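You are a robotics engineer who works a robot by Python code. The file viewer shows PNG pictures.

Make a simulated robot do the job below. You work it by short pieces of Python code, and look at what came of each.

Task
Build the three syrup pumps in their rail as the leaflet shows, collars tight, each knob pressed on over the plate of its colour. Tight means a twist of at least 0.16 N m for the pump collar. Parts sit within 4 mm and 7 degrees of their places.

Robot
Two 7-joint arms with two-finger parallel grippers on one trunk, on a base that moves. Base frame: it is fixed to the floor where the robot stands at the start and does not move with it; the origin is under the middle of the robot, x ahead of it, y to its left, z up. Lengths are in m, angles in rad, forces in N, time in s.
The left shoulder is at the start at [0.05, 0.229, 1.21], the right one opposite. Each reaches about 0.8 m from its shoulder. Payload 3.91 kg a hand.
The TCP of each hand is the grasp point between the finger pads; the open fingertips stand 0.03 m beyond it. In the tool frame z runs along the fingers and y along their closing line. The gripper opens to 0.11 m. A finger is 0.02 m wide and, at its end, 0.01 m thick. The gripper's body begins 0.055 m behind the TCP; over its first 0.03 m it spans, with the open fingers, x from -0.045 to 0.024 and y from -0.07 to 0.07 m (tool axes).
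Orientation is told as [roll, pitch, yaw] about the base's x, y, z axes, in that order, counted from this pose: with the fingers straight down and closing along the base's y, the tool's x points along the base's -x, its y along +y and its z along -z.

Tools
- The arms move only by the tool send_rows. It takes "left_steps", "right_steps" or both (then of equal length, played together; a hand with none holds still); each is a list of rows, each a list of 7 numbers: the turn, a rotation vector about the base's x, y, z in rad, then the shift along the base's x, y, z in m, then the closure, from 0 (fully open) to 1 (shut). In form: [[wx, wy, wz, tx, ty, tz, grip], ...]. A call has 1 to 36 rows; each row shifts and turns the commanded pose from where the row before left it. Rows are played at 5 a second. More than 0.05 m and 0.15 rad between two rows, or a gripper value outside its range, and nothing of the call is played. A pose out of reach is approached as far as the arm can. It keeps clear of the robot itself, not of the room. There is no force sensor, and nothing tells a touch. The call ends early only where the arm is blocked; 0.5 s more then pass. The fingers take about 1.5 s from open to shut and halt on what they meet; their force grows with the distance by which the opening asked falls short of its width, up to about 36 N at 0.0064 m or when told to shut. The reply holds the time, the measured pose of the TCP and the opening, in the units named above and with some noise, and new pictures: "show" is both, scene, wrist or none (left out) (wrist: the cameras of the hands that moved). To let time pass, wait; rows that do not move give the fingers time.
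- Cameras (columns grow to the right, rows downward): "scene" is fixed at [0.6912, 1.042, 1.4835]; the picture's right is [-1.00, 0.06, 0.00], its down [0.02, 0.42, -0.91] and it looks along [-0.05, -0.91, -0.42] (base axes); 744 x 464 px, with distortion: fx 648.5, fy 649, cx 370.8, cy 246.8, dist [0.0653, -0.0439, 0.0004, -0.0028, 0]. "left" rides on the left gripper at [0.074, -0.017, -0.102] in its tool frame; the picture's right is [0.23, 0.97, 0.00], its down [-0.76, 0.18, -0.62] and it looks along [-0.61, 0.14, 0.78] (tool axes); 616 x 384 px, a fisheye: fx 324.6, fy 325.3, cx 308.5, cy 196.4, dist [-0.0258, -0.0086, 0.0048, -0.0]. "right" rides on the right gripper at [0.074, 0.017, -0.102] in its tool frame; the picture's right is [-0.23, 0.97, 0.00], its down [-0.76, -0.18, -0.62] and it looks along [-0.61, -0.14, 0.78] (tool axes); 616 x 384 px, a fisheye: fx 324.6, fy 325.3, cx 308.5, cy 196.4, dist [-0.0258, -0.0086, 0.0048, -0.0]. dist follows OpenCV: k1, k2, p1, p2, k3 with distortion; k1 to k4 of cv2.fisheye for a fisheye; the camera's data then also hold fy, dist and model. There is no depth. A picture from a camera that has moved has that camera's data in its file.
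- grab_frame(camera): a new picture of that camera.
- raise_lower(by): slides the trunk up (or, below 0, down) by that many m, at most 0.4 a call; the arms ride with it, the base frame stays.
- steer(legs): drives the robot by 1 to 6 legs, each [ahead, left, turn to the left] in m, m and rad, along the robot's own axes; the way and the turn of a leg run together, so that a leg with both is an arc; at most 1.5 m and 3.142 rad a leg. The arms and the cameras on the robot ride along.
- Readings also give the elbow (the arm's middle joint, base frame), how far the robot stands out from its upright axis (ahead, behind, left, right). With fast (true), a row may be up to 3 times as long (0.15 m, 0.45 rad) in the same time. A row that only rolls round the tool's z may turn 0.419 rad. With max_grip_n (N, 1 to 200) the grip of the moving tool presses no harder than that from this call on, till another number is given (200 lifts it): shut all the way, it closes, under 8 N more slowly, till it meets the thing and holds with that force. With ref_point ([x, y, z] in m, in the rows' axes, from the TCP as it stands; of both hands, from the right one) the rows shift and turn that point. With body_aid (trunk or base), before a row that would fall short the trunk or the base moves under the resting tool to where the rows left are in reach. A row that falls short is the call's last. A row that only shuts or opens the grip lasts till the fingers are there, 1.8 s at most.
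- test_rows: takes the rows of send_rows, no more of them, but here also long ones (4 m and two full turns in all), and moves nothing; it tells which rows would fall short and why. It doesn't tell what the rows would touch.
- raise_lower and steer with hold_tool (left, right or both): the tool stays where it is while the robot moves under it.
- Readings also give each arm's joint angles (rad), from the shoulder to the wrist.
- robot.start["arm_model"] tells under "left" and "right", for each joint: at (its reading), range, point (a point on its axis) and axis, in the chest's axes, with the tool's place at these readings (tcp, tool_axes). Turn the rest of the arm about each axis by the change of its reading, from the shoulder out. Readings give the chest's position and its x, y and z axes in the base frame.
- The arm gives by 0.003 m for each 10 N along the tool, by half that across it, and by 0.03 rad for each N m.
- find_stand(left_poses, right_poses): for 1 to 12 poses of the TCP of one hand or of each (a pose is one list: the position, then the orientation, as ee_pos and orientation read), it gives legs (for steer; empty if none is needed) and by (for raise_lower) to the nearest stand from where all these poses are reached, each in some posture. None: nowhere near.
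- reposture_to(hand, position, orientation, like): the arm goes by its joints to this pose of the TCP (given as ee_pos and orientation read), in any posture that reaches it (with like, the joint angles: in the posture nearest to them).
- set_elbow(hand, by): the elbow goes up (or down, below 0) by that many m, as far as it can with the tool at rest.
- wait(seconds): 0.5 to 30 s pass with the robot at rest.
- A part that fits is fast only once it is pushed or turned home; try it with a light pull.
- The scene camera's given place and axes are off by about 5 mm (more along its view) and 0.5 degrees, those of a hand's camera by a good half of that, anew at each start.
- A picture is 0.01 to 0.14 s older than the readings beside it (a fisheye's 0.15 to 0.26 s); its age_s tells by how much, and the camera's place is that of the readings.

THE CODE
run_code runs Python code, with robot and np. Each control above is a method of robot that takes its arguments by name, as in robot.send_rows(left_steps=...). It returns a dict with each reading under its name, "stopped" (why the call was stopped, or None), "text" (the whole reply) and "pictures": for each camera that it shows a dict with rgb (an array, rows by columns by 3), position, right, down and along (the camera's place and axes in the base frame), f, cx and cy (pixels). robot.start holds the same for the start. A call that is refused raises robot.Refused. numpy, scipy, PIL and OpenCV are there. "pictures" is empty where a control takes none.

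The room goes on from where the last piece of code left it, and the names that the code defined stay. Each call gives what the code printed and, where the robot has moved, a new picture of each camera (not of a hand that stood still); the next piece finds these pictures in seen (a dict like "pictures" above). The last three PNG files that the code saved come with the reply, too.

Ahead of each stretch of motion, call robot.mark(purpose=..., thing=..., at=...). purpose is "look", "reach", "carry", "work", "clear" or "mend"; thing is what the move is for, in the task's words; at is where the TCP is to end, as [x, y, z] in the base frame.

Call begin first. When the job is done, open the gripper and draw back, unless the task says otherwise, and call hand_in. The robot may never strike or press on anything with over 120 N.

Request:
begin()

```text
The code runs in /workdir/runs/start0.
t: 0.0
left_ee_pos: [0.3506, -0.031, 1.1549]
left_orientation: [0.0, 0.001, 0.0]
left_width: 0.1098
left_joint angles: [1.916, 0.188, -1.492, 1.756, -1.21, 1.646, -1.546]
left_elbow: [0.3378, 0.2669, 1.3158]
right_ee_pos: [0.3063, -0.3721, 1.1446]
right_orientation: [-0.001, 0.001, -0.001]
right_width: 0.11
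right_joint angles: [0.976, 1.475, -0.478, 2.173, -1.318, 2.009, -2.417]
right_elbow: [0.0901, -0.5354, 1.203]
trunk travel left (down, up): [-0.43, 0.073]
robot x, y, heading: [-0.0007, 0.0024, 0.002]
stands out: [0.409, 0.295, 0.316, 0.602]
chest position: [0.0005, 0.0011, 1.2093]
chest axes: [[1.0, 0.0, 0.0], [0.0, 1.0, 0.0], [0.0, 0.0, 1.0]]
at 0 s; pictures: scene, right, left
```

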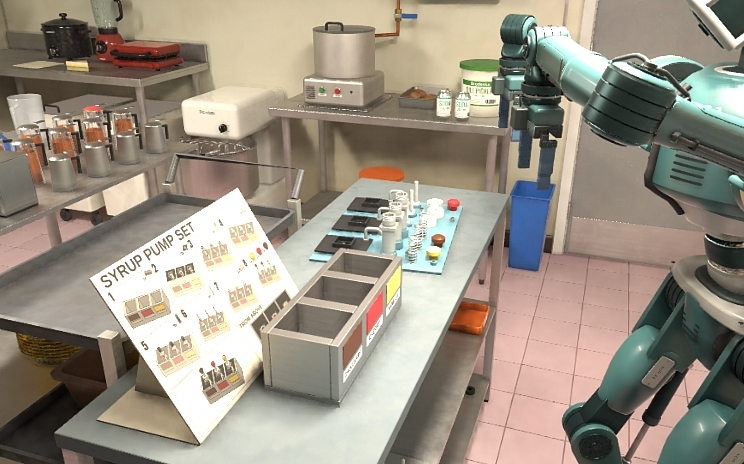

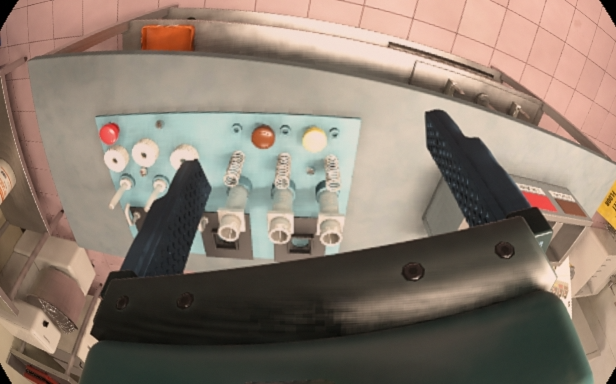

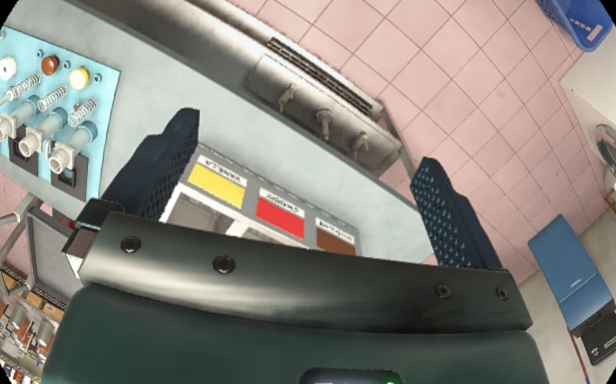

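```python
import cv2, json
from PIL import Image
print(robot.start.keys())
print({k:v for k,v in robot.start.items() if k not in('pictures',)})
P=robot.start['pictures']
for k,v in P.items():
    print(k,{a:b for a,b in v.items() if a!='rgb'})
def crop(img,x0,y0,x1,y1,s,name):
    c=img[y0:y1,x0:x1]
    c=cv2.resize(c,None,fx=s,fy=s,interpolation=cv2.INTER_CUBIC)
    Image.fromarray(c).save(name)
sc=P['scene']['rgb']
crop(sc,80,180,310,450,4,'a.png')
crop(sc,300,165,480,290,6,'b.png')
crop(P['right']['rgb'],80,100,380,280,4,'c.png')
```

```text
dict_keys(['stopped', 'text', 't', 'left_ee_pos', 'left_orientation', 'left_width', 'left_joint angles', 'left_elbow', 'right_ee_pos', 'right_orientation', 'right_width', 'right_joint angles', 'right_elbow', 'trunk travel left (down, up)', 'robot x, y, heading', 'stands out', 'chest position', 'chest axes', 'pictures', 'arm_model'])
{'stopped': None, 'text': 't: 0.0\nleft_ee_pos: [0.3506, -0.031, 1.1549]\nleft_orientation: [0.0, 0.001, 0.0]\nleft_width: 0.1098\nleft_joint angles: [1.916, 0.188, -1.492, 1.756, -1.21, 1.646, -1.546]\nleft_elbow: [0.3378, 0.2669, 1.3158]\nright_ee_pos: [0.3063, -0.3721, 1.1446]\nright_orientation: [-0.001, 0.001, -0.001]\nright_width: 0.11\nright_joint angles: [0.976, 1.475, -0.478, 2.173, -1.318, 2.009, -2.417]\nright_elbow: [0.0901, -0.5354, 1.203]\ntrunk travel left (down, up): [-0.43, 0.073]\nrobot x, y, heading: [-0.0007, 0.0024, 0.002]\nstands out: [0.409, 0.295, 0.316, 0.602]\nchest position: [0.0005, 0.0011, 1.2093]\nchest axes: [[1.0, 0.0, 0.0], [0.0, 1.0, 0.0], [0.0, 0.0, 1.0]]', 't': 0.0, 'left_ee_pos': [0.3506, -0.031, 1.1549], 'left_orientation': [0.0, 0.001, 0.0], 'left_width': 0.1098, 'left_joint angles': [1.916, 0.188, -1.492, 1.756, -1.21, 1.646, -1.546], 'left_elbow': [0.3378, 0.2669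, 1.3158], 'right_ee_pos': [0.3063, -0.3721, 1.1446], 'right_orientation': [-0.001, 0.001, -0.001], 'right_width': 0.11, 'right_joint angles': [0.976, 1.475, -0.478, 2.173, -1.318, 2.009, -2.417], 'right_elbow': [0.0901, -0.5354, 1.203], 'trunk travel left (down, up)': [-0.43, 0.073], 'robot x, y, heading': [-0.0007, 0.0024, 0.002], 'stands out': [0.409, 0.295, 0.316, 0.602], 'chest position': [0.0005, 0.0011, 1.2093], 'chest axes': [[1.0, 0.0, 0.0], [0.0, 1.0, 0.0], [0.0, 0.0, 1.0]], 'arm_model': {'left': {'at': [1.9162, 0.18884, -1.49156, 1.75615, -1.20951, 1.64515, -1.54654], 'range': [[-1.15192, 2.96706], [-0.40143, 2.56563], [-2.56563, 2.56563], [0.03491, 2.51327], [-2.86234, 2.86234], [-2.00713, 2.00713], [-3.00197, 3.00197]], 'point': [[0.05, 0.1646, 0.0], [0.05, 0.229, 0.0], [0.136, 0.2465, 0.0309], [0.3395, 0.2676, 0.1059], [0.3559, 0.172, 0.12], [0.3511, -0.0314, 0.1352], [0.3511, -0.0314, 0.0802]], 'axis': [[0.0, -1.0, 0.0], [-0.3386, 0.0, 0.9409], [-0.9242, -0.1876, -0.3326], [0.3515, -0.0778, -0.9329], [0.0237, 0.997, -0.0741], [0.9997, -0.0238, -0.0002], [0.0002, -0.0001, 1.0]], 'slides': [False, False, False, False, False, False, False], 'tcp': [0.3511, -0.0314, -0.0548], 'tool_axes': [[-1.0, -0.0004, 0.0002], [-0.0004, 1.0, 0.0001], [-0.0002, 0.0001, -1.0]]}, 'right': {'at': [0.97634, 1.4748, -0.47892, 2.17276, -1.31807, 2.00922, -2.41693], 'range': [[-1.15192, 2.96706], [-0.40143, 2.56563], [-2.56563, 2.56563], [0.03491, 2.51327], [-2.86234, 2.86234], [-2.00713, 2.00713], [-3.00197, 3.00197]], 'point': [[0.05, -0.1646, 0.0], [0.05, -0.229, 0.0], [0.0574, -0.3216, -0.005], [0.0922, -0.5367, -0.0071], [0.1685, -0.495, 0.0382], [0.3068, -0.3726, 0.1248], [0.3068, -0.3726, 0.0698]], 'axis': [[0.0, -1.0, 0.0], [-0.5601, 0.0, -0.8284], [0.0795, -0.9954, -0.0537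], [-0.4737, -0.0851, 0.8765], [0.6779, 0.6001, 0.4247], [-0.6627, 0.7488, -0.0002], [0.0002, 0.0, -1.0]], 'slides': [False, False, False, False, False, False, False], 'tcp': [0.3068, -0.3726, -0.0652], 'tool_axes': [[-1.0, 0.0002, -0.0002], [0.0002, 1.0, 0.0], [0.0002, 0.0, -1.0]]}}}
scene {'position': array([0.6912, 1.042 , 1.4835]), 'right': array([-0.9984,  0.0561,  0.    ]), 'down': array([ 0.0236,  0.42  , -0.9072]), 'along': array([-0.0509, -0.9058, -0.4207]), 'f': 648.5, 'cx': 370.8, 'cy': 246.8, 'fy': 649.0, 'dist': array([ 0.0653, -0.0439,  0.0004, -0.0028,  0.    ]), 'model': 'radial', 'age_s': 0.102}
right {'position': array([ 0.2338, -0.3549,  1.2469]), 'right': array([2.280e-01, 9.736e-01, 7.000e-04]), 'down': array([ 0.7604, -0.1785,  0.6245]), 'along': array([ 0.6082, -0.1418, -0.781 ]), 'f': 324.6, 'cx': 308.5, 'cy': 196.4, 'fy': 325.3, 'dist': array([-0.0258, -0.0086,  0.0048, -0.    ]), 'model': 'fisheye', 'age_s': 0.23}
left {'position': array([ 0.276 , -0.0503,  1.2575]), 'right': array([-2.281e-01,  9.737e-01, -1.000e-04]), 'down': array([0.7619, 0.1786, 0.6226]), 'along': array([ 0.6062,  0.1419, -0.7826]), 'f': 324.6, 'cx': 308.5, 'cy': 196.4, 'fy': 325.3, 'dist': array([-0.0258, -0.0086,  0.0048, -0.    ]), 'model': 'fisheye', 'age_s': 0.226}
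at 0 s; pictures: a.png, b.png, c.png
```

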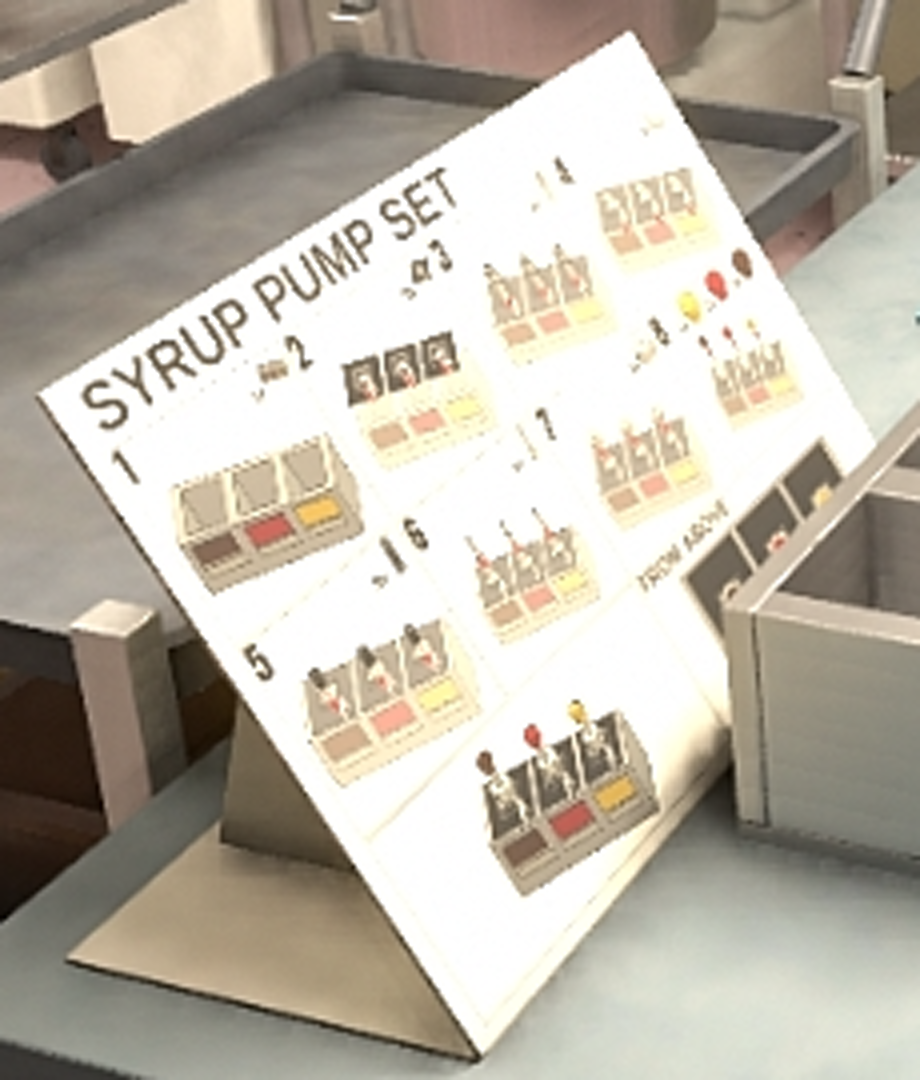

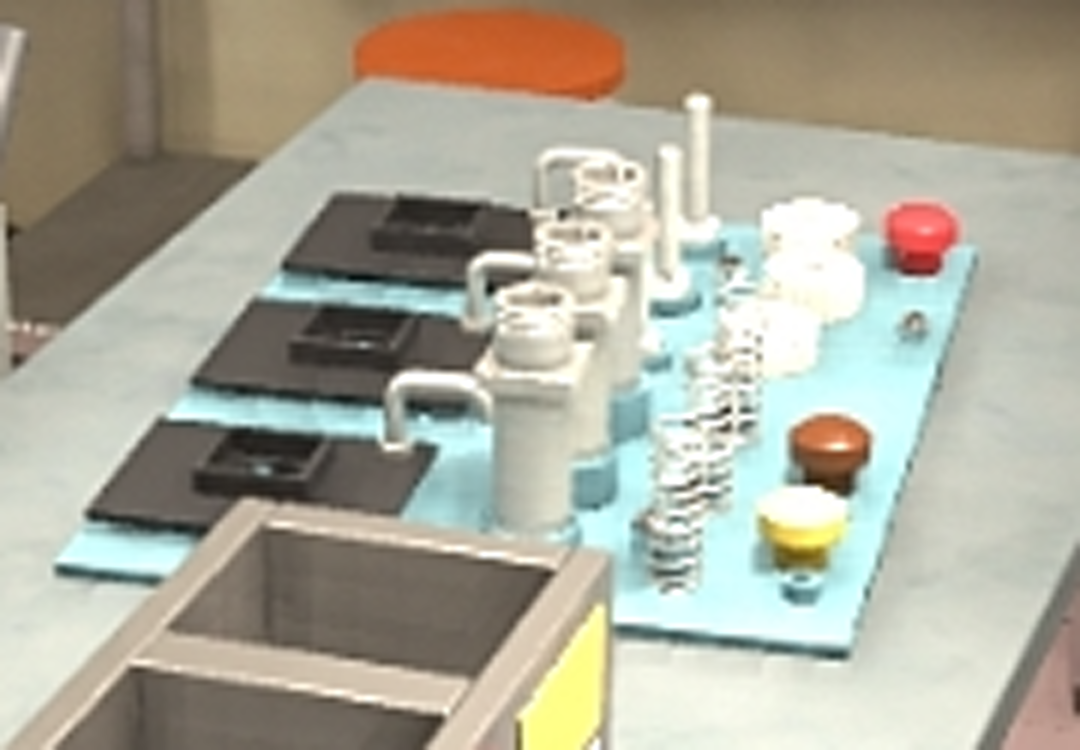

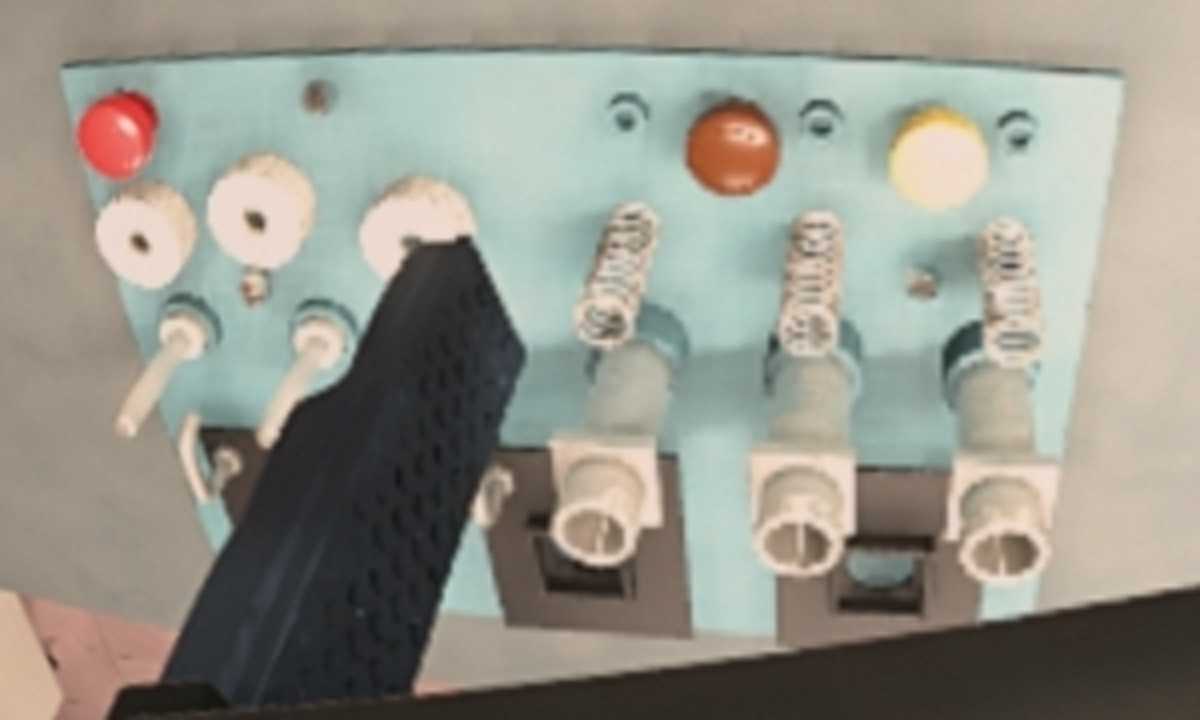

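```python
from scipy.spatial.transform import Rotation as Rot
def Kof(c): return np.array([[c['f'],0,c['cx']],[0,c.get('fy',c['f']),c['cy']],[0,0,1.]])
def Rof(c): return np.array([c['right'],c['down'],c['along']],float)
def ray(c,u,v):
    p=np.array([[[u,v]]],float)
    if c['model']=='fisheye':
        x=(u-c['cx'])/c['f']; y=(v-c['cy'])/c['fy']; td=np.hypot(x,y); k=c['dist']; th=td
        for i in range(20):
            th=td/(1+k[0]*th**2+k[1]*th**4+k[2]*th**6+k[3]*th**8)
        d=np.array([np.sin(th)*x/max(td,1e-9),np.sin(th)*y/max(td,1e-9),np.cos(th)])
    else:
        q=cv2.undistortPoints(p,Kof(c),np.array(c['dist']))[0,0]; d=np.array([q[0],q[1],1.])
    d=Rof(c).T@d
    return np.array(c['position'],float),d/np.linalg.norm(d)
def proj(c,X):
    X=np.asarray(X,float); sh=X.shape[:-1]; Y=(X.reshape(-1,3)-c['position'])@Rof(c).T
    k=c['dist']
    if c['model']=='fisheye':
        r=np.hypot(Y[:,0],Y[:,1]); th=np.arctan2(r,Y[:,2])
        td=th*(1+k[0]*th**2+k[1]*th**4+k[2]*th**6+k[3]*th**8)
        x=Y[:,0]/np.maximum(r,1e-9)*td; y=Y[:,1]/np.maximum(r,1e-9)*td
    else:
        a=Y[:,0]/Y[:,2]; b=Y[:,1]/Y[:,2]; r2=a*a+b*b; f=1+k[0]*r2+k[1]*r2**2+k[4]*r2**3
        x=a*f+2*k[2]*a*b+k[3]*(r2+2*a*a); y=b*f+k[2]*(r2+2*b*b)+2*k[3]*a*b
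    return np.stack([x*c['f']+c['cx'],y*c['fy']+c['cy']],-1).reshape(sh+(2,))
def onz(c,u,v,z):
    o,d=ray(c,u,v); return o+d*(z-o[2])/d[2]
def tri(*obs):
    A=np.zeros((3,3));b=np.zeros(3)
    for c,u,v in obs:
        o,d=ray(c,u,v); M=np.eye(3)-np.outer(d,d); A+=M;b+=M@o
    X=np.linalg.solve(A,b)
    return X,[np.round(proj(c,X)-[u,v],1) for c,u,v in obs]
np.set_printoptions(precision=4,suppress=True,linewidth=160)
S,R0,L0=P['scene'],P['right'],P['left']
def cp(x0,y0,s): return lambda u,v:(x0+(u+.5)/s-.5,y0+(v+.5)/s-.5)
b_=cp(300,165,6); c_=cp(80,100,4)
print('red',tri((S,*b_(922,222)),(R0,*c_(115,138))))
print('brown',tri((S,*b_(831,440)),(R0,*c_(733,150))),)
print('yellow',tri((S,*b_(802,512)),(R0,*c_(938,162)),(L0,80,79)))
print('mat corner near',tri((S,*b_(851,650)),(R0,*c_(1123,72)),(L0,121,70)))
print('mat corner far',tri((S,*b_(978,248)),(R0,*c_(63,67))))
print('body1',tri((S,*b_(534,297)),(R0,*c_(1004,552))))
print('body2',tri((S,*b_(573,234)),(R0,*c_(799,543))))
print('body3',tri((S,*b_(609,175)),(R0,*c_(596,531))))
crop(L0['rgb'],0,20,380,270,3,'a.png')
crop(sc,250,235,420,420,5,'b.png')
```

```text
red (array([ 0.3545, -0.7378,  0.8038]), [array([-2.4, -1.8]), array([ 0.8, -5.1])])
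brown (array([ 0.4391, -0.473 ,  0.8057]), [array([-2.6, -1.8]), array([ 0.8, -5.1])])
yellow (array([ 0.4629, -0.399 ,  0.8086]), [array([-2.9, -2.4]), array([ 0.3, -4. ]), array([ 1.5, -1.3])])
mat corner near (array([ 0.4526, -0.3236,  0.7831]), [array([-2.7, -2.5]), array([-0.6, -3.9]), array([ 2.3, -0.6])])
mat corner far (array([ 0.3195, -0.7715,  0.776 ]), [array([-2.6, -1.7]), array([ 0.7, -5.1])])
body1 (array([ 0.5728, -0.3988,  0.9065]), [array([-2.2, -2.6]), array([ 1. , -5.4])])
body2 (array([ 0.5509, -0.4713,  0.9057]), [array([-2.2, -2.7]), array([ 1.2, -5.8])])
body3 (array([ 0.5288, -0.5444,  0.905 ]), [array([-2.2, -2.8]), array([ 1.3, -6.1])])
at 0 s; pictures: a.png, b.png
```

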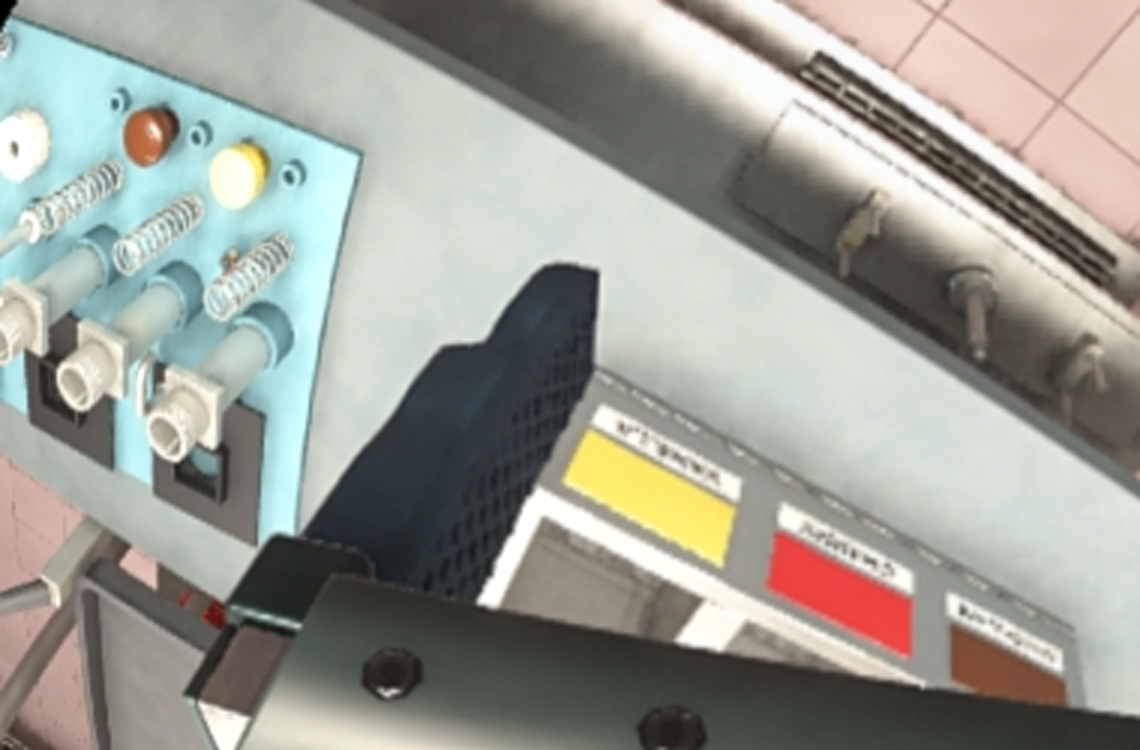

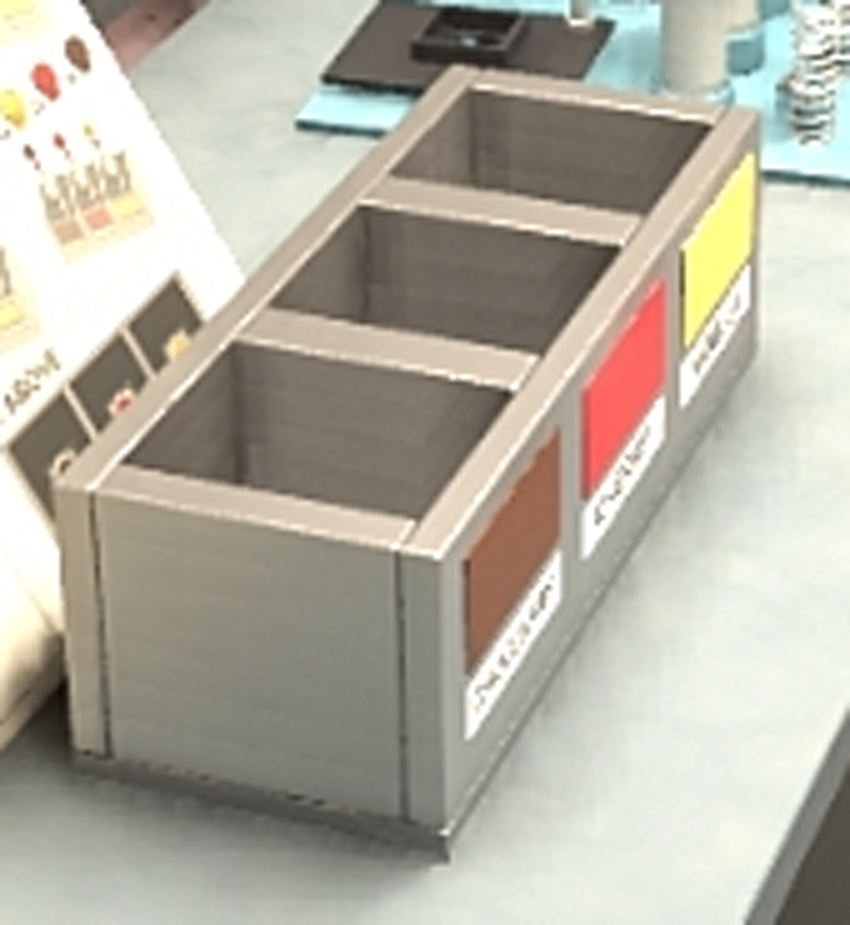

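```python
zt=0.778
for n,(u,v) in dict(edge_far=(507,193),edge_near=(381,463),back_far=(361,178),back_near=(56,433),leaf_bl=(200,444),leafstand=(97,420)).items():
    print(n,onz(S,u,v,zt))
r_=cp(250,235,5); l_=cp(0,20,3)
print('rail top front right',tri((S,*r_(757,110)),(L0,*l_(538,482))))
print('yellow tl',tri((S,*r_(753,152)),(L0,*l_(562,484))))
print('red tl',tri((S,*r_(666,278)),(L0,*l_(767,587))))
print('red tr',tri((S,*r_(585,393)),(L0,*l_(911,657))))
for n,(u,v) in dict(a=(448,858),b=(75,770),c=(760,375)).items(): print(n,onz(S,*r_(u,v),zt))
for z in (0.87,0.88):
  for n,(u,v) in dict(a=(441,558),b=(55,478),c=(757,110),d=(452,68)).items(): print(z,n,onz(S,*r_(u,v),z))
# multi-frame average of scene
fr=[robot.grab_frame(camera='scene') for i in range(8)]
print(fr[0].keys())
av=np.mean([f['pictures']['scene']['rgb'].astype(float) for f in fr],0)
Sav=av
a_=cp(80,180,4)
src=np.float32([a_(38,396),a_(632,32),(312,316),a_(480,1056)])
H=cv2.getPerspectiveTransform(src,np.float32([[0,0],[1200,0],[1200,1000],[0,1000]]))
w=cv2.warpPerspective(av.astype(np.float32),H,(1200,1000),flags=cv2.INTER_CUBIC)
w=np.clip(w/255,0,1)**2.2*255
Image.fromarray(w.astype(np.uint8)).save('a.png')
```

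```text
edge_far [ 0.1558 -0.8539  0.778 ]
edge_near [0.6335 0.2923 0.778 ]
back_far [ 0.6078 -1.0253  0.778 ]
back_near [1.1406 0.1923 0.778 ]
leaf_bl [0.9109 0.2339 0.778 ]
leafstand [1.0869 0.1654 0.778 ]
rail top front right (array([ 0.5626, -0.1711,  0.8993]), [array([-1.3, -1.4]), array([ 1.5, -2.3])])
yellow tl (array([ 0.5672, -0.1605,  0.8875]), [array([-2.2, -2.5]), array([ 2.6, -3.9])])
red tl (array([ 0.6106, -0.0524,  0.8874]), [array([-2.1, -2.1]), array([ 2. , -3.1])])
red tr (array([0.6454, 0.0303, 0.886 ]), [array([-1.9, -2. ]), array([ 1.7, -2.6])])
a [0.6946 0.1572 0.778 ]
b [0.8244 0.1013 0.778 ]
c [ 0.5579 -0.1548  0.778 ]
0.87 a [0.6949 0.1158 0.87  ]
0.87 b [0.8295 0.0574 0.87  ]
0.87 c [ 0.5541 -0.2246  0.87  ]
0.87 d [ 0.6862 -0.2754  0.87  ]
0.88 a [0.6948 0.1309 0.88  ]
0.88 b [0.8272 0.0734 0.88  ]
0.88 c [ 0.5564 -0.204   0.88  ]
0.88 d [ 0.6863 -0.2539  0.88  ]
dict_keys(['stopped', 'text', 'taken', 'pictures'])
at 0 s; pictures: a.png
```

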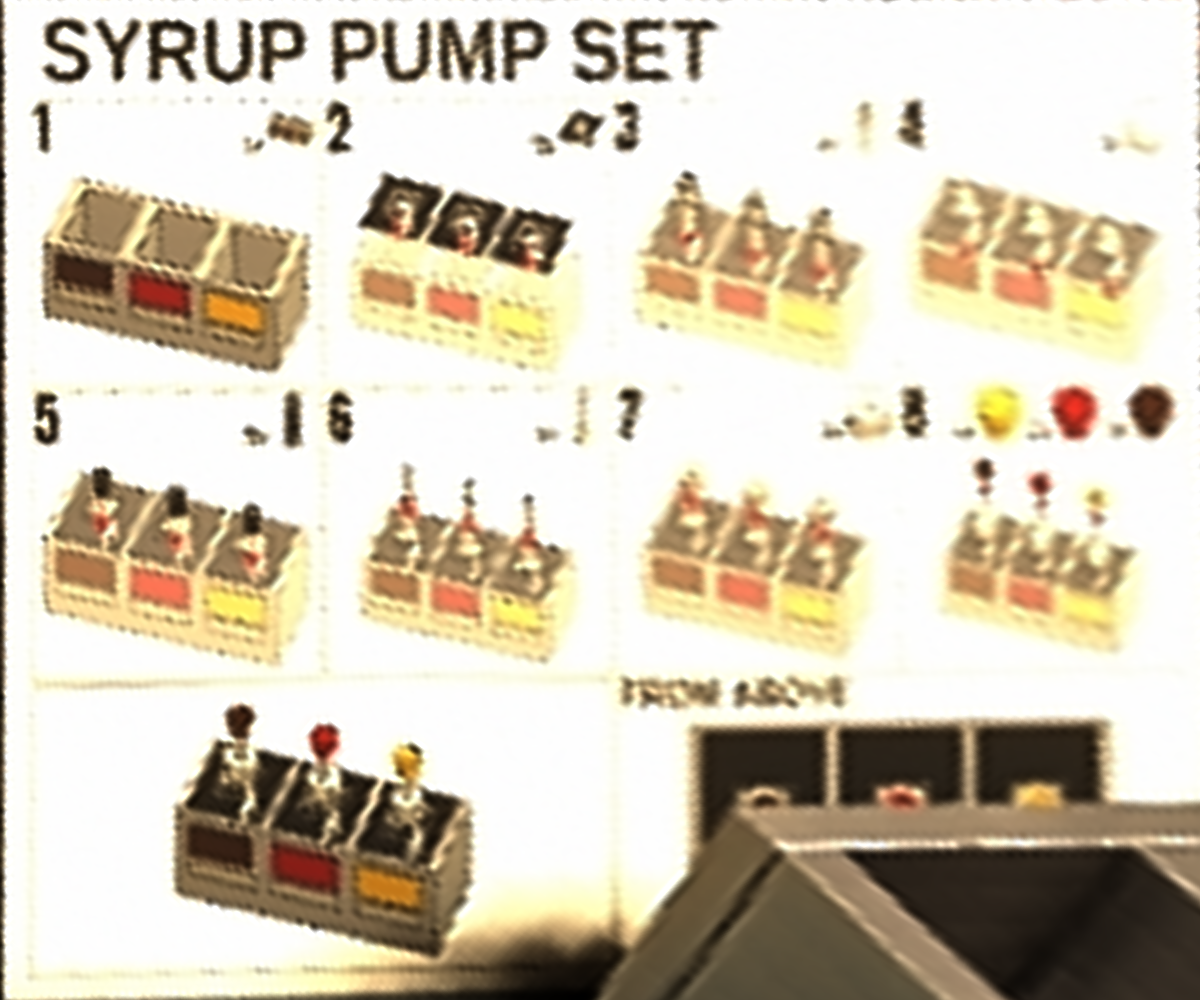

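```python
crop(Sav.astype(np.uint8),480,200,744,464,4,'a.png')
for y in (-0.15,-0.1,0,0.1):
    for n,(u,v) in dict(knee=(563,425),thigh=(640,345),waist=(680,275),chest=(640,180)).items():
        o,d=ray(S,u,v); print(y,n,o+d*(y-o[1])/d[1])
th=np.radians(-22.5); U=np.array([np.cos(th),np.sin(th),0]); V=np.array([-np.sin(th),np.cos(th),0]); Z=np.array([0,0,1.])
def W(u,v,z): return u*U+v*V+z*Z
def T(p): return np.array([np.dot(p,U),np.dot(p,V),p[2]])
for n,(u,v) in dict(lid1=(265,470),lid2=(352,340),lid3=(425,228)).items(): p=onz(S,*b_(u,v),0.795); print(n,p,T(p))
print(robot.find_stand(right_poses=[[*W(.655,.35,.95),0,0,th],[*W(.8,-.2,.8),0,0,th]]))
print(robot.find_stand(right_poses=[[*W(.655,.35,.95),0,0,th],[*W(.83,-.47,.8),0,0,th]]))
```

```text
-0.15 knee [ 0.1705 -0.15    0.4563]
-0.15 thigh [ 0.0241 -0.15    0.674 ]
-0.15 waist [-0.0311 -0.15    0.8473]
-0.15 chest [ 0.0924 -0.15    1.0611]
-0.1 knee [ 0.1923 -0.1     0.4994]
-0.1 thigh [ 0.0521 -0.1     0.7079]
-0.1 waist [-0.0008 -0.1     0.874 ]
-0.1 chest [ 0.1175 -0.1     1.0788]
0 knee [0.236  0.     0.5855]
0 thigh [0.1081 0.     0.7758]
0 waist [0.0598 0.     0.9274]
0 chest [0.1677 0.     1.1142]
0.1 knee [0.2797 0.1    0.6717]
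0.1 thigh [0.164  0.1    0.8437]
0.1 waist [0.1204 0.1    0.9807]
0.1 chest [0.218  0.1    1.1497]
lid1 [ 0.6756 -0.4678  0.795 ] [ 0.8032 -0.1737  0.795 ]
lid2 [ 0.633  -0.6094  0.795 ] [ 0.8181 -0.3207  0.795 ]
lid3 [ 0.5916 -0.7506  0.795 ] [ 0.8338 -0.467   0.795 ]
{'stopped': None, 'text': 'legs: [[0.15, 0.0, 0.0], [0.0, 0.0, 0.524]]\nby: -0.1', 'legs': [[0.15, 0.0, 0.0], [0.0, 0.0, 0.524]], 'by': -0.1, 'pictures': {}}
{'stopped': None, 'text': 'legs: [[0.15, -0.075, 0.0], [0.0, 0.0, 0.524]]\nby: -0.2', 'legs': [[0.15, -0.075, 0.0], [0.0, 0.0, 0.524]], 'by': -0.2, 'pictures': {}}
at 0 s; pictures: scene, a.png
```

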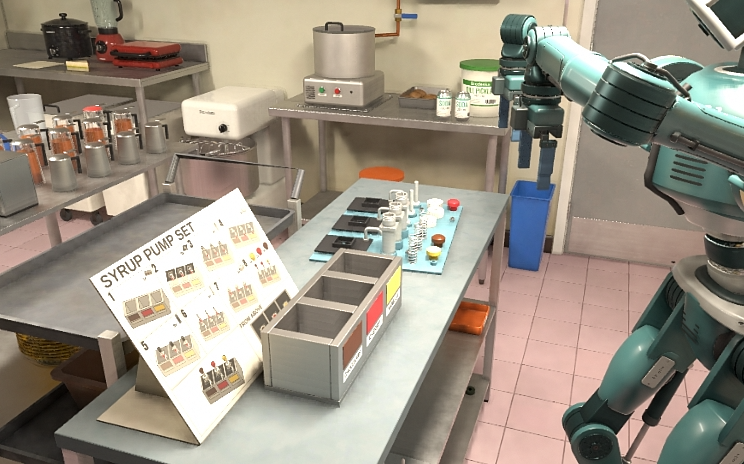

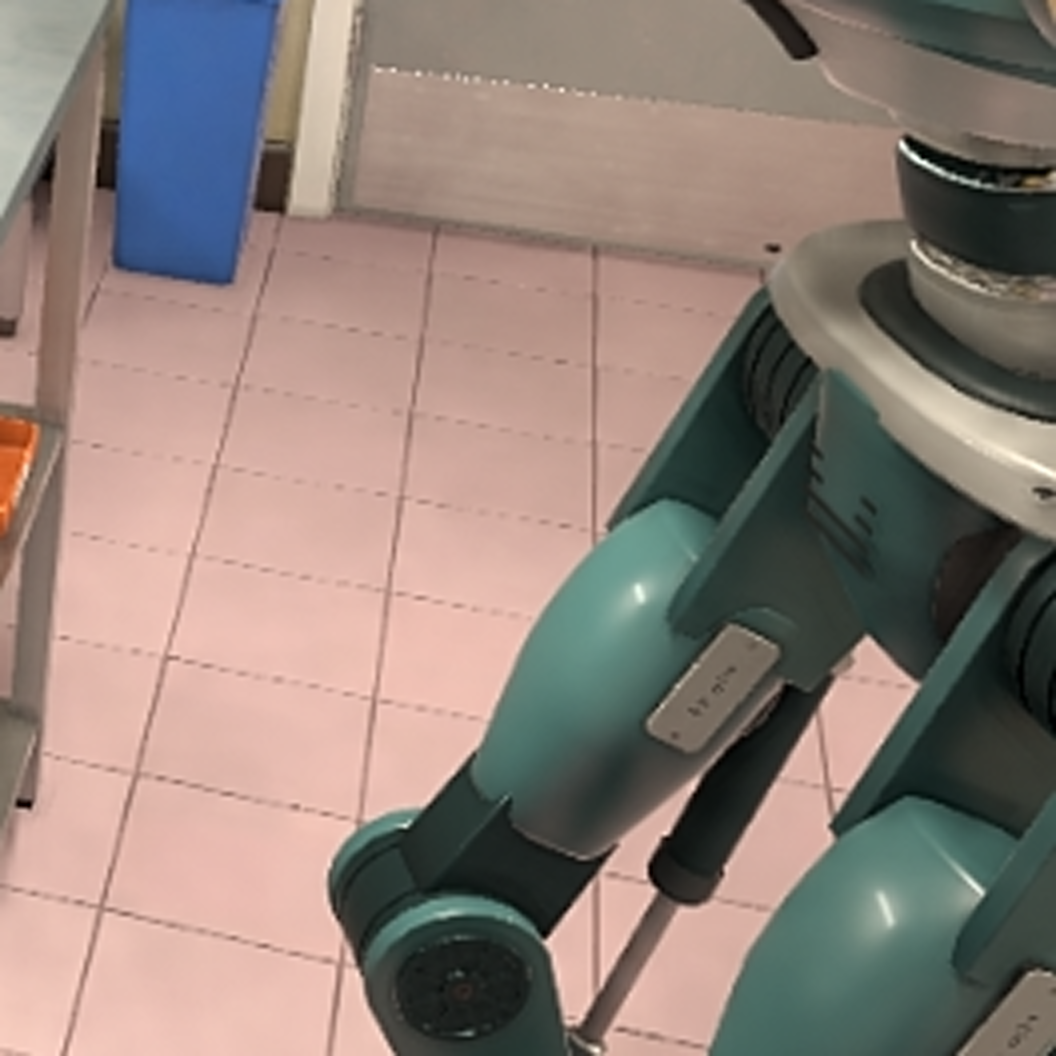

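```python
from scipy.optimize import least_squares
AM=robot.start['arm_model']
def rv(w): return Rot.from_rotvec(w).as_matrix()
def Rz(a): return rv([0,0,a])
R_DOWN=np.diag([-1.,1,-1])
def Rori(o): return Rot.from_euler('xyz',o).as_matrix()@R_DOWN
def oriR(R): return Rot.from_matrix(R@R_DOWN.T).as_euler('xyz')
def fk(h,q,all=False):
    m=AM[h]; R=np.eye(3); t=np.zeros(3); pts=[]
    for i in range(7):
        p=np.array(m['point'][i]); a=np.array(m['axis'][i]); a=a/np.linalg.norm(a)
        pts.append(R@p+t)
        Ri=rv(a*(q[i]-m['at'][i])); t=R@(p-Ri@p)+t; R=R@Ri
    out=(R@np.array(m['tcp'])+t, R@np.array(m['tool_axes']).T)
    return out+(pts,) if all else out
def ik(h,p,R,q0,stand,w=0.01):
    x,y,hd,zc=stand; Rb=Rz(hd); pc=Rb.T@(np.array(p)-[x,y,zc]); Rc=Rb.T@R
    rg=np.array(AM[h]['range']); q0=np.clip(q0,rg[:,0]+.02,rg[:,1]-.02)
    def f(q):
        a,b=fk(h,q); return np.r_[(a-pc)*5,Rot.from_matrix(b@Rc.T).as_rotvec(),w*(q-q0)]
    s=least_squares(f,q0,bounds=(rg[:,0]+.01,rg[:,1]-.01))
    e=f(s.x); return s.x,np.linalg.norm(e[:3])/5,np.linalg.norm(e[3:6])
qs=np.array(AM['right']['at'])
print(fk('right',qs)[0], max(np.linalg.norm(fk('right',np.r_[qs[:3],e,qs[4:]],True)[2][5]-[.05,-.229,0]) for e in np.linspace(.035,.5,20)))
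for e in (.035,.2,.4,.6,.8): print(e,np.linalg.norm(fk('right',np.r_[qs[:3],e,qs[4:]],True)[2][5]-[.05,-.229,0]))
tg=dict(lid1=(.803,-.174,.81),lid3=(.834,-.467,.81),red=(.61,-.546,.81),yel=(.58,-.19,.81),plung=(.73,-.53,.88),c1=(.655,.12,.92),c3=(.655,.35,.92),c3h=(.655,.35,1.08))
for a,ub,vb in ((37.5,.165,-.05),(45,.165,-.05)):
    b=W(ub,vb,0); st=(b[0],b[1],np.radians(a)+th,1.209); print(a,st)
    for n,t in tg.items():
        for yw in (0,-90):
            q,e1,e2=ik('right',W(*t),Rori([0,0,th+np.radians(yw)]),np.array([.9,1.0,-.5,1.3,-1.3,1.6,-1.5]),st)
            print('  ',n,yw,np.round(q,2),round(e1,4),round(e2,3))
```

```text
[ 0.3068 -0.3726 -0.0652] 0.6112931608321213
0.035 0.6105889228010399
0.2 0.6109302030502296
0.4 0.6057757394824822
0.6 0.594570259050297
0.8 0.5774258215072913
37.5 (np.float64(0.13330595124610783), np.float64(-0.10933674296580415), np.float64(0.26179938779914946), 1.209)
   lid1 0 [ 0.61  1.12 -0.88  1.33 -1.89  1.27 -2.37] 0.0 0.0
   lid1 -90 [ 0.54  1.09 -0.77  1.33 -1.94  1.32 -0.81] 0.0 0.0
   lid3 0 [ 0.07  1.36 -0.52  0.91 -1.57  1.05 -2.99] 0.0154 0.126
   lid3 -90 [ 0.39  1.26 -0.7   0.59 -1.49  1.17 -1.75] 0.0 0.0
   red 0 [ 1.44  2.1  -2.27  1.55 -1.57  0.75 -2.99] 0.0081 0.092
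   red -90 [ 0.89  1.91 -2.11  1.45 -0.85  0.5  -1.89] 0.0 0.0
   yel 0 [ 0.26  1.5  -1.07  2.19 -2.17  0.99 -1.64] 0.0 0.0
   yel -90 [ 0.21  1.5  -1.02  2.19 -2.17  1.   -0.07] 0.0001 0.0
   plung 0 [ 1.6   1.94 -2.05  1.34 -1.57  1.11 -2.99] 0.0113 0.113
   plung -90 [ 0.65  1.82 -1.57  1.2  -0.92  0.87 -1.78] 0.0 0.0
   c1 0 [ 1.03  0.57 -1.11  1.58 -2.02  1.71 -1.61] 0.0 0.0
   c1 -90 [ 0.91  0.51 -0.93  1.58 -2.15  1.82 -0.1 ] 0.0 0.0
   c3 0 [ 1.37 -0.34 -1.22  0.13 -2.01  1.37 -2.02] 0.0157 0.073
   c3 -90 [ 1.37 -0.34 -1.2   0.13 -2.03  1.37 -0.45] 0.0157 0.073
   c3h 0 [ 1.65 -0.34 -1.16  0.14 -1.95  1.63 -2.02] 0.0129 0.061
   c3h -90 [ 1.65 -0.34 -1.15  0.13 -1.96  1.63 -0.45] 0.0129 0.061
45 (np.float64(0.13330595124610783), np.float64(-0.10933674296580415), np.float64(0.39269908169872414), 1.209)
   lid1 0 [ 0.4   1.34 -0.85  1.42 -1.74  1.11 -2.32] 0.0 0.0
   lid1 -90 [ 0.36  1.33 -0.8   1.42 -1.75  1.12 -0.76] 0.0 0.0
   lid3 0 [ 1.78  1.7  -2.56  1.04 -1.29  0.84 -2.99] 0.0224 0.149
   lid3 -90 [-0.01  1.42 -0.78  0.63 -0.98  1.01 -1.84] 0.0001 0.0
   red 0 [ 1.41  2.25 -2.33  1.55 -1.57  0.69 -2.99] 0.0115 0.132
   red -90 [ 1.48  2.26 -2.33  1.4  -1.31  0.77 -1.77] 0.0 0.0
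   yel 0 [ 0.28  1.67 -1.26  2.24 -2.24  0.79 -1.48] 0.0 0.0
   yel -90 [ 0.35  1.66 -1.33  2.24 -2.24  0.79  0.09] 0.0001 0.001
   plung 0 [ 1.53  2.12 -2.04  1.36 -1.57  1.06 -2.99] 0.0146 0.149
   plung -90 [ 1.01  1.95 -1.97  1.18 -0.89  0.86 -1.86] 0.0 0.0
   c1 0 [ 0.93  0.75 -1.01  1.72 -2.01  1.71 -1.55] 0.0 0.0
   c1 -90 [ 0.81  0.68 -0.83  1.72 -2.12  1.82 -0.04] 0.0 0.0
   c3 0 [ 1.35 -0.15 -1.21  0.27 -2.    1.46 -1.95] 0.0004 0.002
   c3 -90 [ 1.35 -0.16 -1.17  0.26 -2.04  1.47 -0.39] 0.0002 0.001
   c3h 0 [ 1.59 -0.09 -1.17  0.41 -1.93  1.75 -1.88] 0.0002 0.001
   c3h -90 [ 1.58 -0.1  -1.11  0.41 -1.99  1.76 -0.32] 0.0001 0.0
at 0 s; pictures: none, as the robot has not moved
```

```python
def draw(c,segs,name,s=2,box=None,img=None):
    im=(c['rgb'] if img is None else img)
    x0,y0,x1,y1=box if box else (0,0,im.shape[1],im.shape[0])
    im=cv2.resize(np.ascontiguousarray(im[y0:y1,x0:x1]).astype(np.uint8),None,fx=s,fy=s,interpolation=cv2.INTER_CUBIC)
    for pts,col in segs:
        pts=np.asarray(pts,float)
        if len(pts)>1:
            pp=np.concatenate([np.linspace(a,b,12) for a,b in zip(pts[:-1],pts[1:])])
            q=(proj(c,pp)-[x0,y0]+.5)*s-.5
            cv2.polylines(im,[np.int32(np.round(q*16))],False,col,1,cv2.LINE_AA,4)
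        else:
            q=((proj(c,pts)-[x0,y0]+.5)*s-.5)[0]
            cv2.drawMarker(im,(int(round(q[0])),int(round(q[1]))),col,cv2.MARKER_CROSS,10,1)
    Image.fromarray(im).save(name)
segs=[([W(.472,-.75,.778),W(.472,.6,.778)],(255,0,0)),([W(.49,-.72,.43),W(.49,.6,.43)],(0,255,0)),([W(.49,-.72,.15),W(.49,.6,.15)],(0,0,255))]
draw(S,segs,'a.png',3,(340,170,600,464)); draw(R0,segs,'b.png',2); draw(L0,segs,'c.png',2)
```

```text
at 0 s; pictures: a.png, b.png, c.png
```

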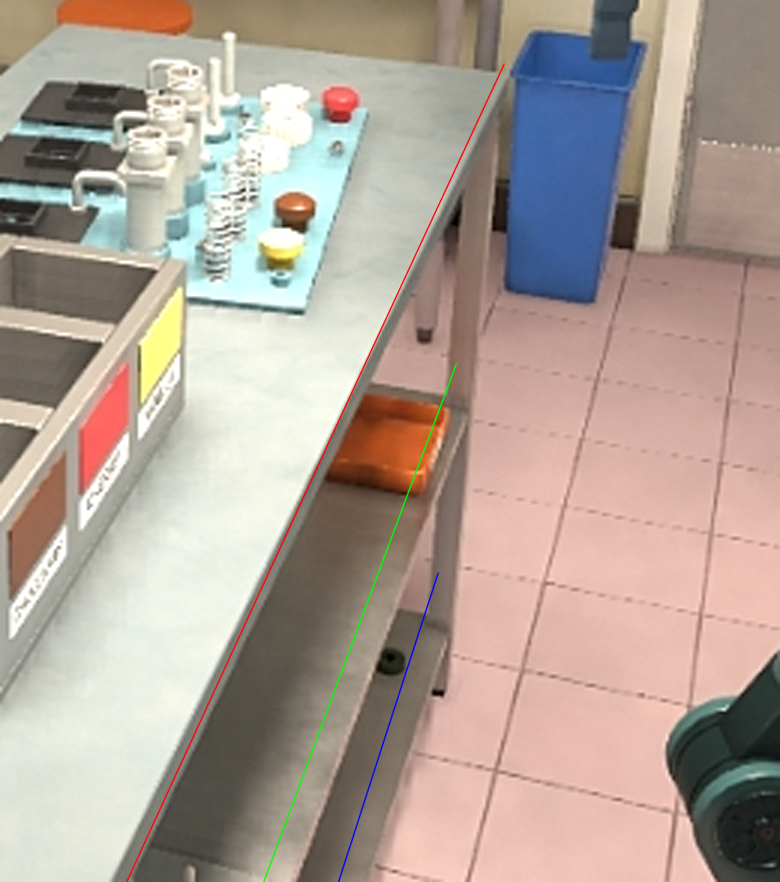

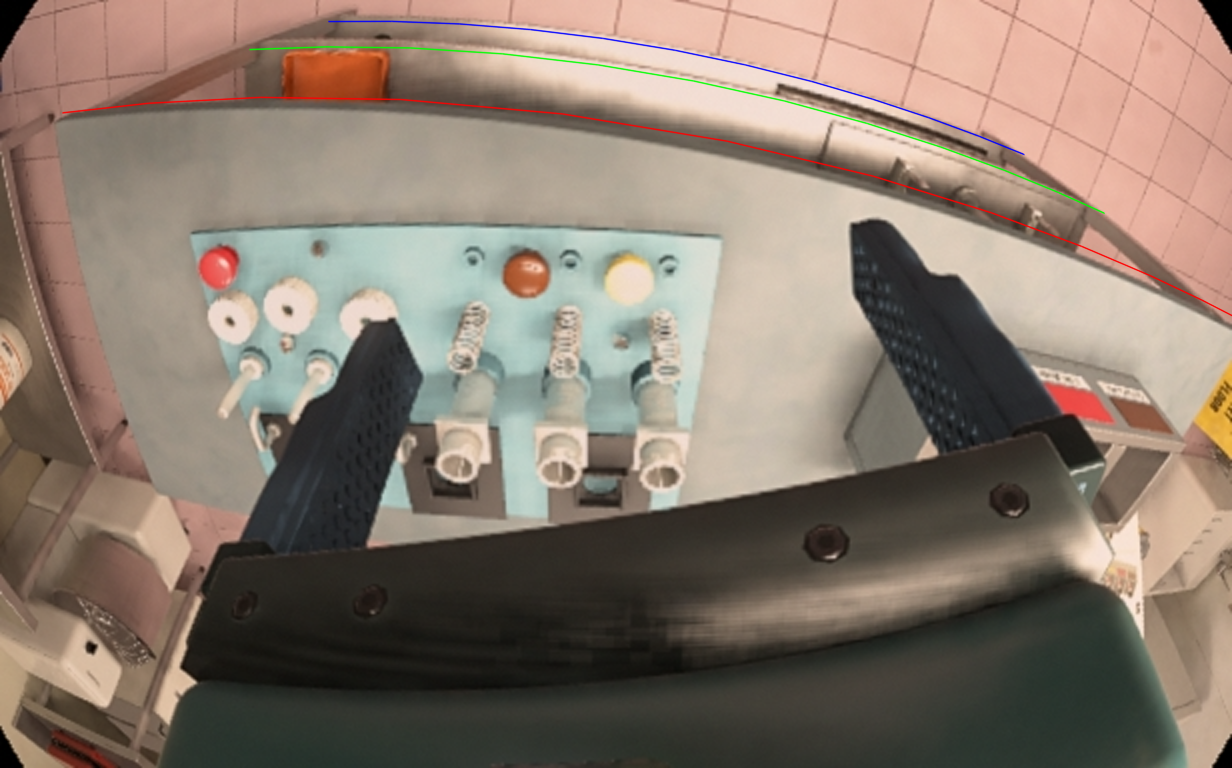

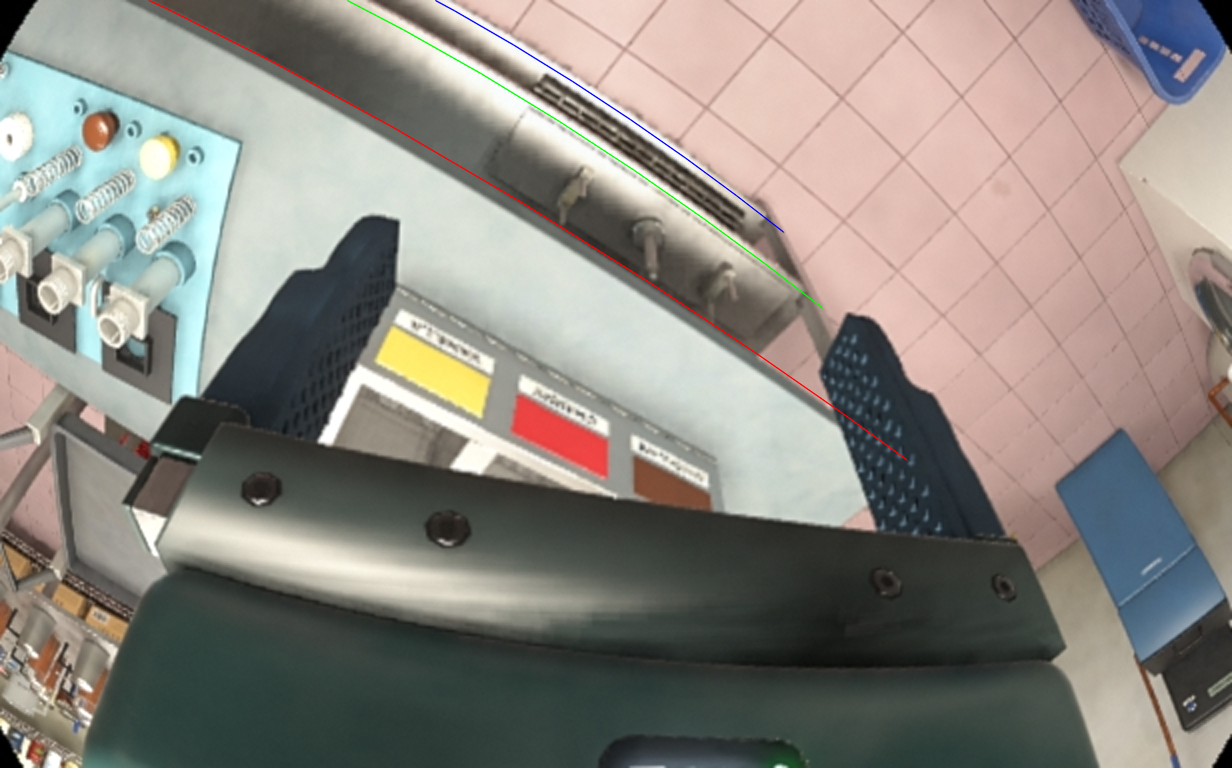

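```python
LOG=[]
cur=dict(robot.start)
def upd(r):
    cur.update({k:v for k,v in r.items() if k not in('pictures',)})
    for k,c in r.get('pictures',{}).items():
        c=dict(c); c['name']=k
        if k!='scene': c['ee']=np.array(cur[k+'_ee_pos']); c['ori']=np.array(cur[k+'_orientation']); c['width']=cur[k+'_width']
        LOG.append(c)
    if r.get('stopped'): print('STOPPED',r['stopped'])
    return r
upd(robot.start)
def legto(u,v,hd):
    x,y,h=cur['robot x, y, heading']; d=Rz(-h)@(W(u,v,0)-[x,y,0]); ph=hd-h
    if abs(ph)<1e-3: return [float(d[0]),float(d[1]),0.]
    Vm=np.array([[np.sin(ph),-(1-np.cos(ph))],[1-np.cos(ph),np.sin(ph)]])/ph
    a=np.linalg.solve(Vm,d[:2]); return [float(a[0]),float(a[1]),float(ph)]
leg=legto(.17,-.025,np.radians(22.5)); print(leg)
robot.mark(purpose='reach',thing='stand at the rail and the tray of pump parts',at=list(W(.65,-.07,1.145)))
r=upd(robot.steer(legs=[leg])); print(r['text']); print(T(np.r_[r['robot x, y, heading'][:2],0]))
```

```text
[0.1283760693886323, -0.118604663981541, 0.39069908169872414]
t: 2.0
left_ee_pos: [0.4834, 0.0111, 1.1551]
left_orientation: [-0.001, -0.001, 0.387]
left_width: 0.1098
left_joint angles: [1.916, 0.188, -1.492, 1.756, -1.21, 1.646, -1.546]
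left_elbow: [0.3595, 0.2807, 1.3158]
right_ee_pos: [0.571, -0.3238, 1.1441]
right_orientation: [0.0, -0.001, 0.386]
right_width: 0.11
right_joint angles: [0.976, 1.475, -0.478, 2.173, -1.318, 2.009, -2.417]
right_elbow: [0.4348, -0.5554, 1.2014]
trunk travel left (down, up): [-0.43, 0.073]
robot x, y, heading: [0.1443, -0.094, 0.389]
stands out: [0.409, 0.295, 0.316, 0.602]
chest position: [0.1466, -0.0922, 1.2107]
chest axes: [[0.9268, 0.3757, -0.0004], [-0.3757, 0.9268, 0.0002], [0.0004, 0.0, 1.0]]
[ 0.1693 -0.0316  0.    ]
at 2 s; pictures: scene, right, left
```

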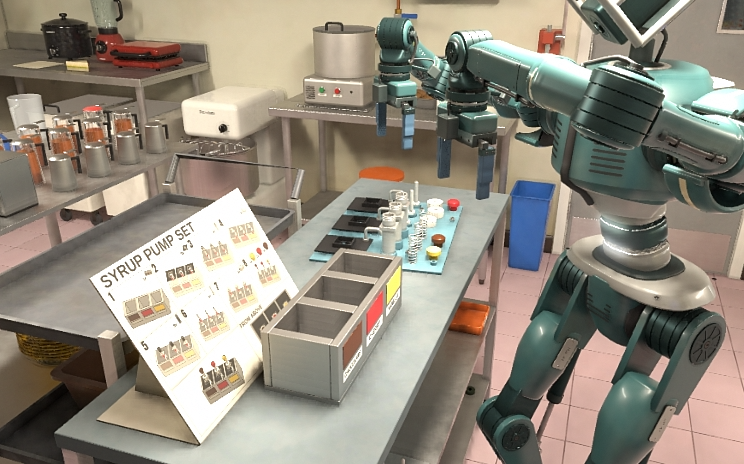

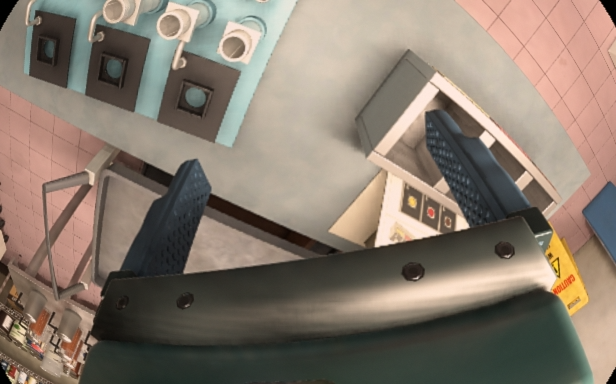

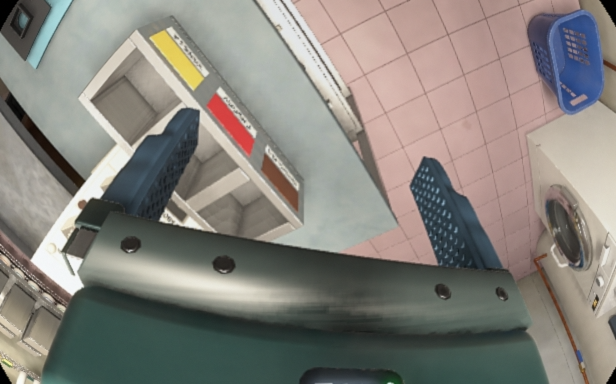

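```python
print([ (i,c['name']) for i,c in enumerate(LOG)])
R1=[c for c in LOG if c['name']=='right'][-1]; L1=[c for c in LOG if c['name']=='left'][-1]
crop(R1['rgb'],0,0,280,160,5,'a.png')
crop(R1['rgb'],320,30,580,270,4,'b.png')
crop(L1['rgb'],0,0,330,300,3,'c.png')
X,e=tri((S,*a_(632,32)),(L1,31,262)); print(T(X),e)
print(T(onz(R1,387,171,.78)),T(onz(S,200,444,.78)))
```

```text
[(0, 'scene'), (1, 'right'), (2, 'left'), (3, 'scene')]
[ 1.146  -0.2515  0.8803] [array([-0.3, -1.1]), array([ 0.6, -0.9])]
[ 0.6409 -0.0496  0.78  ] [0.7506 0.5665 0.78  ]
at 2 s; pictures: a.png, b.png, c.png
```

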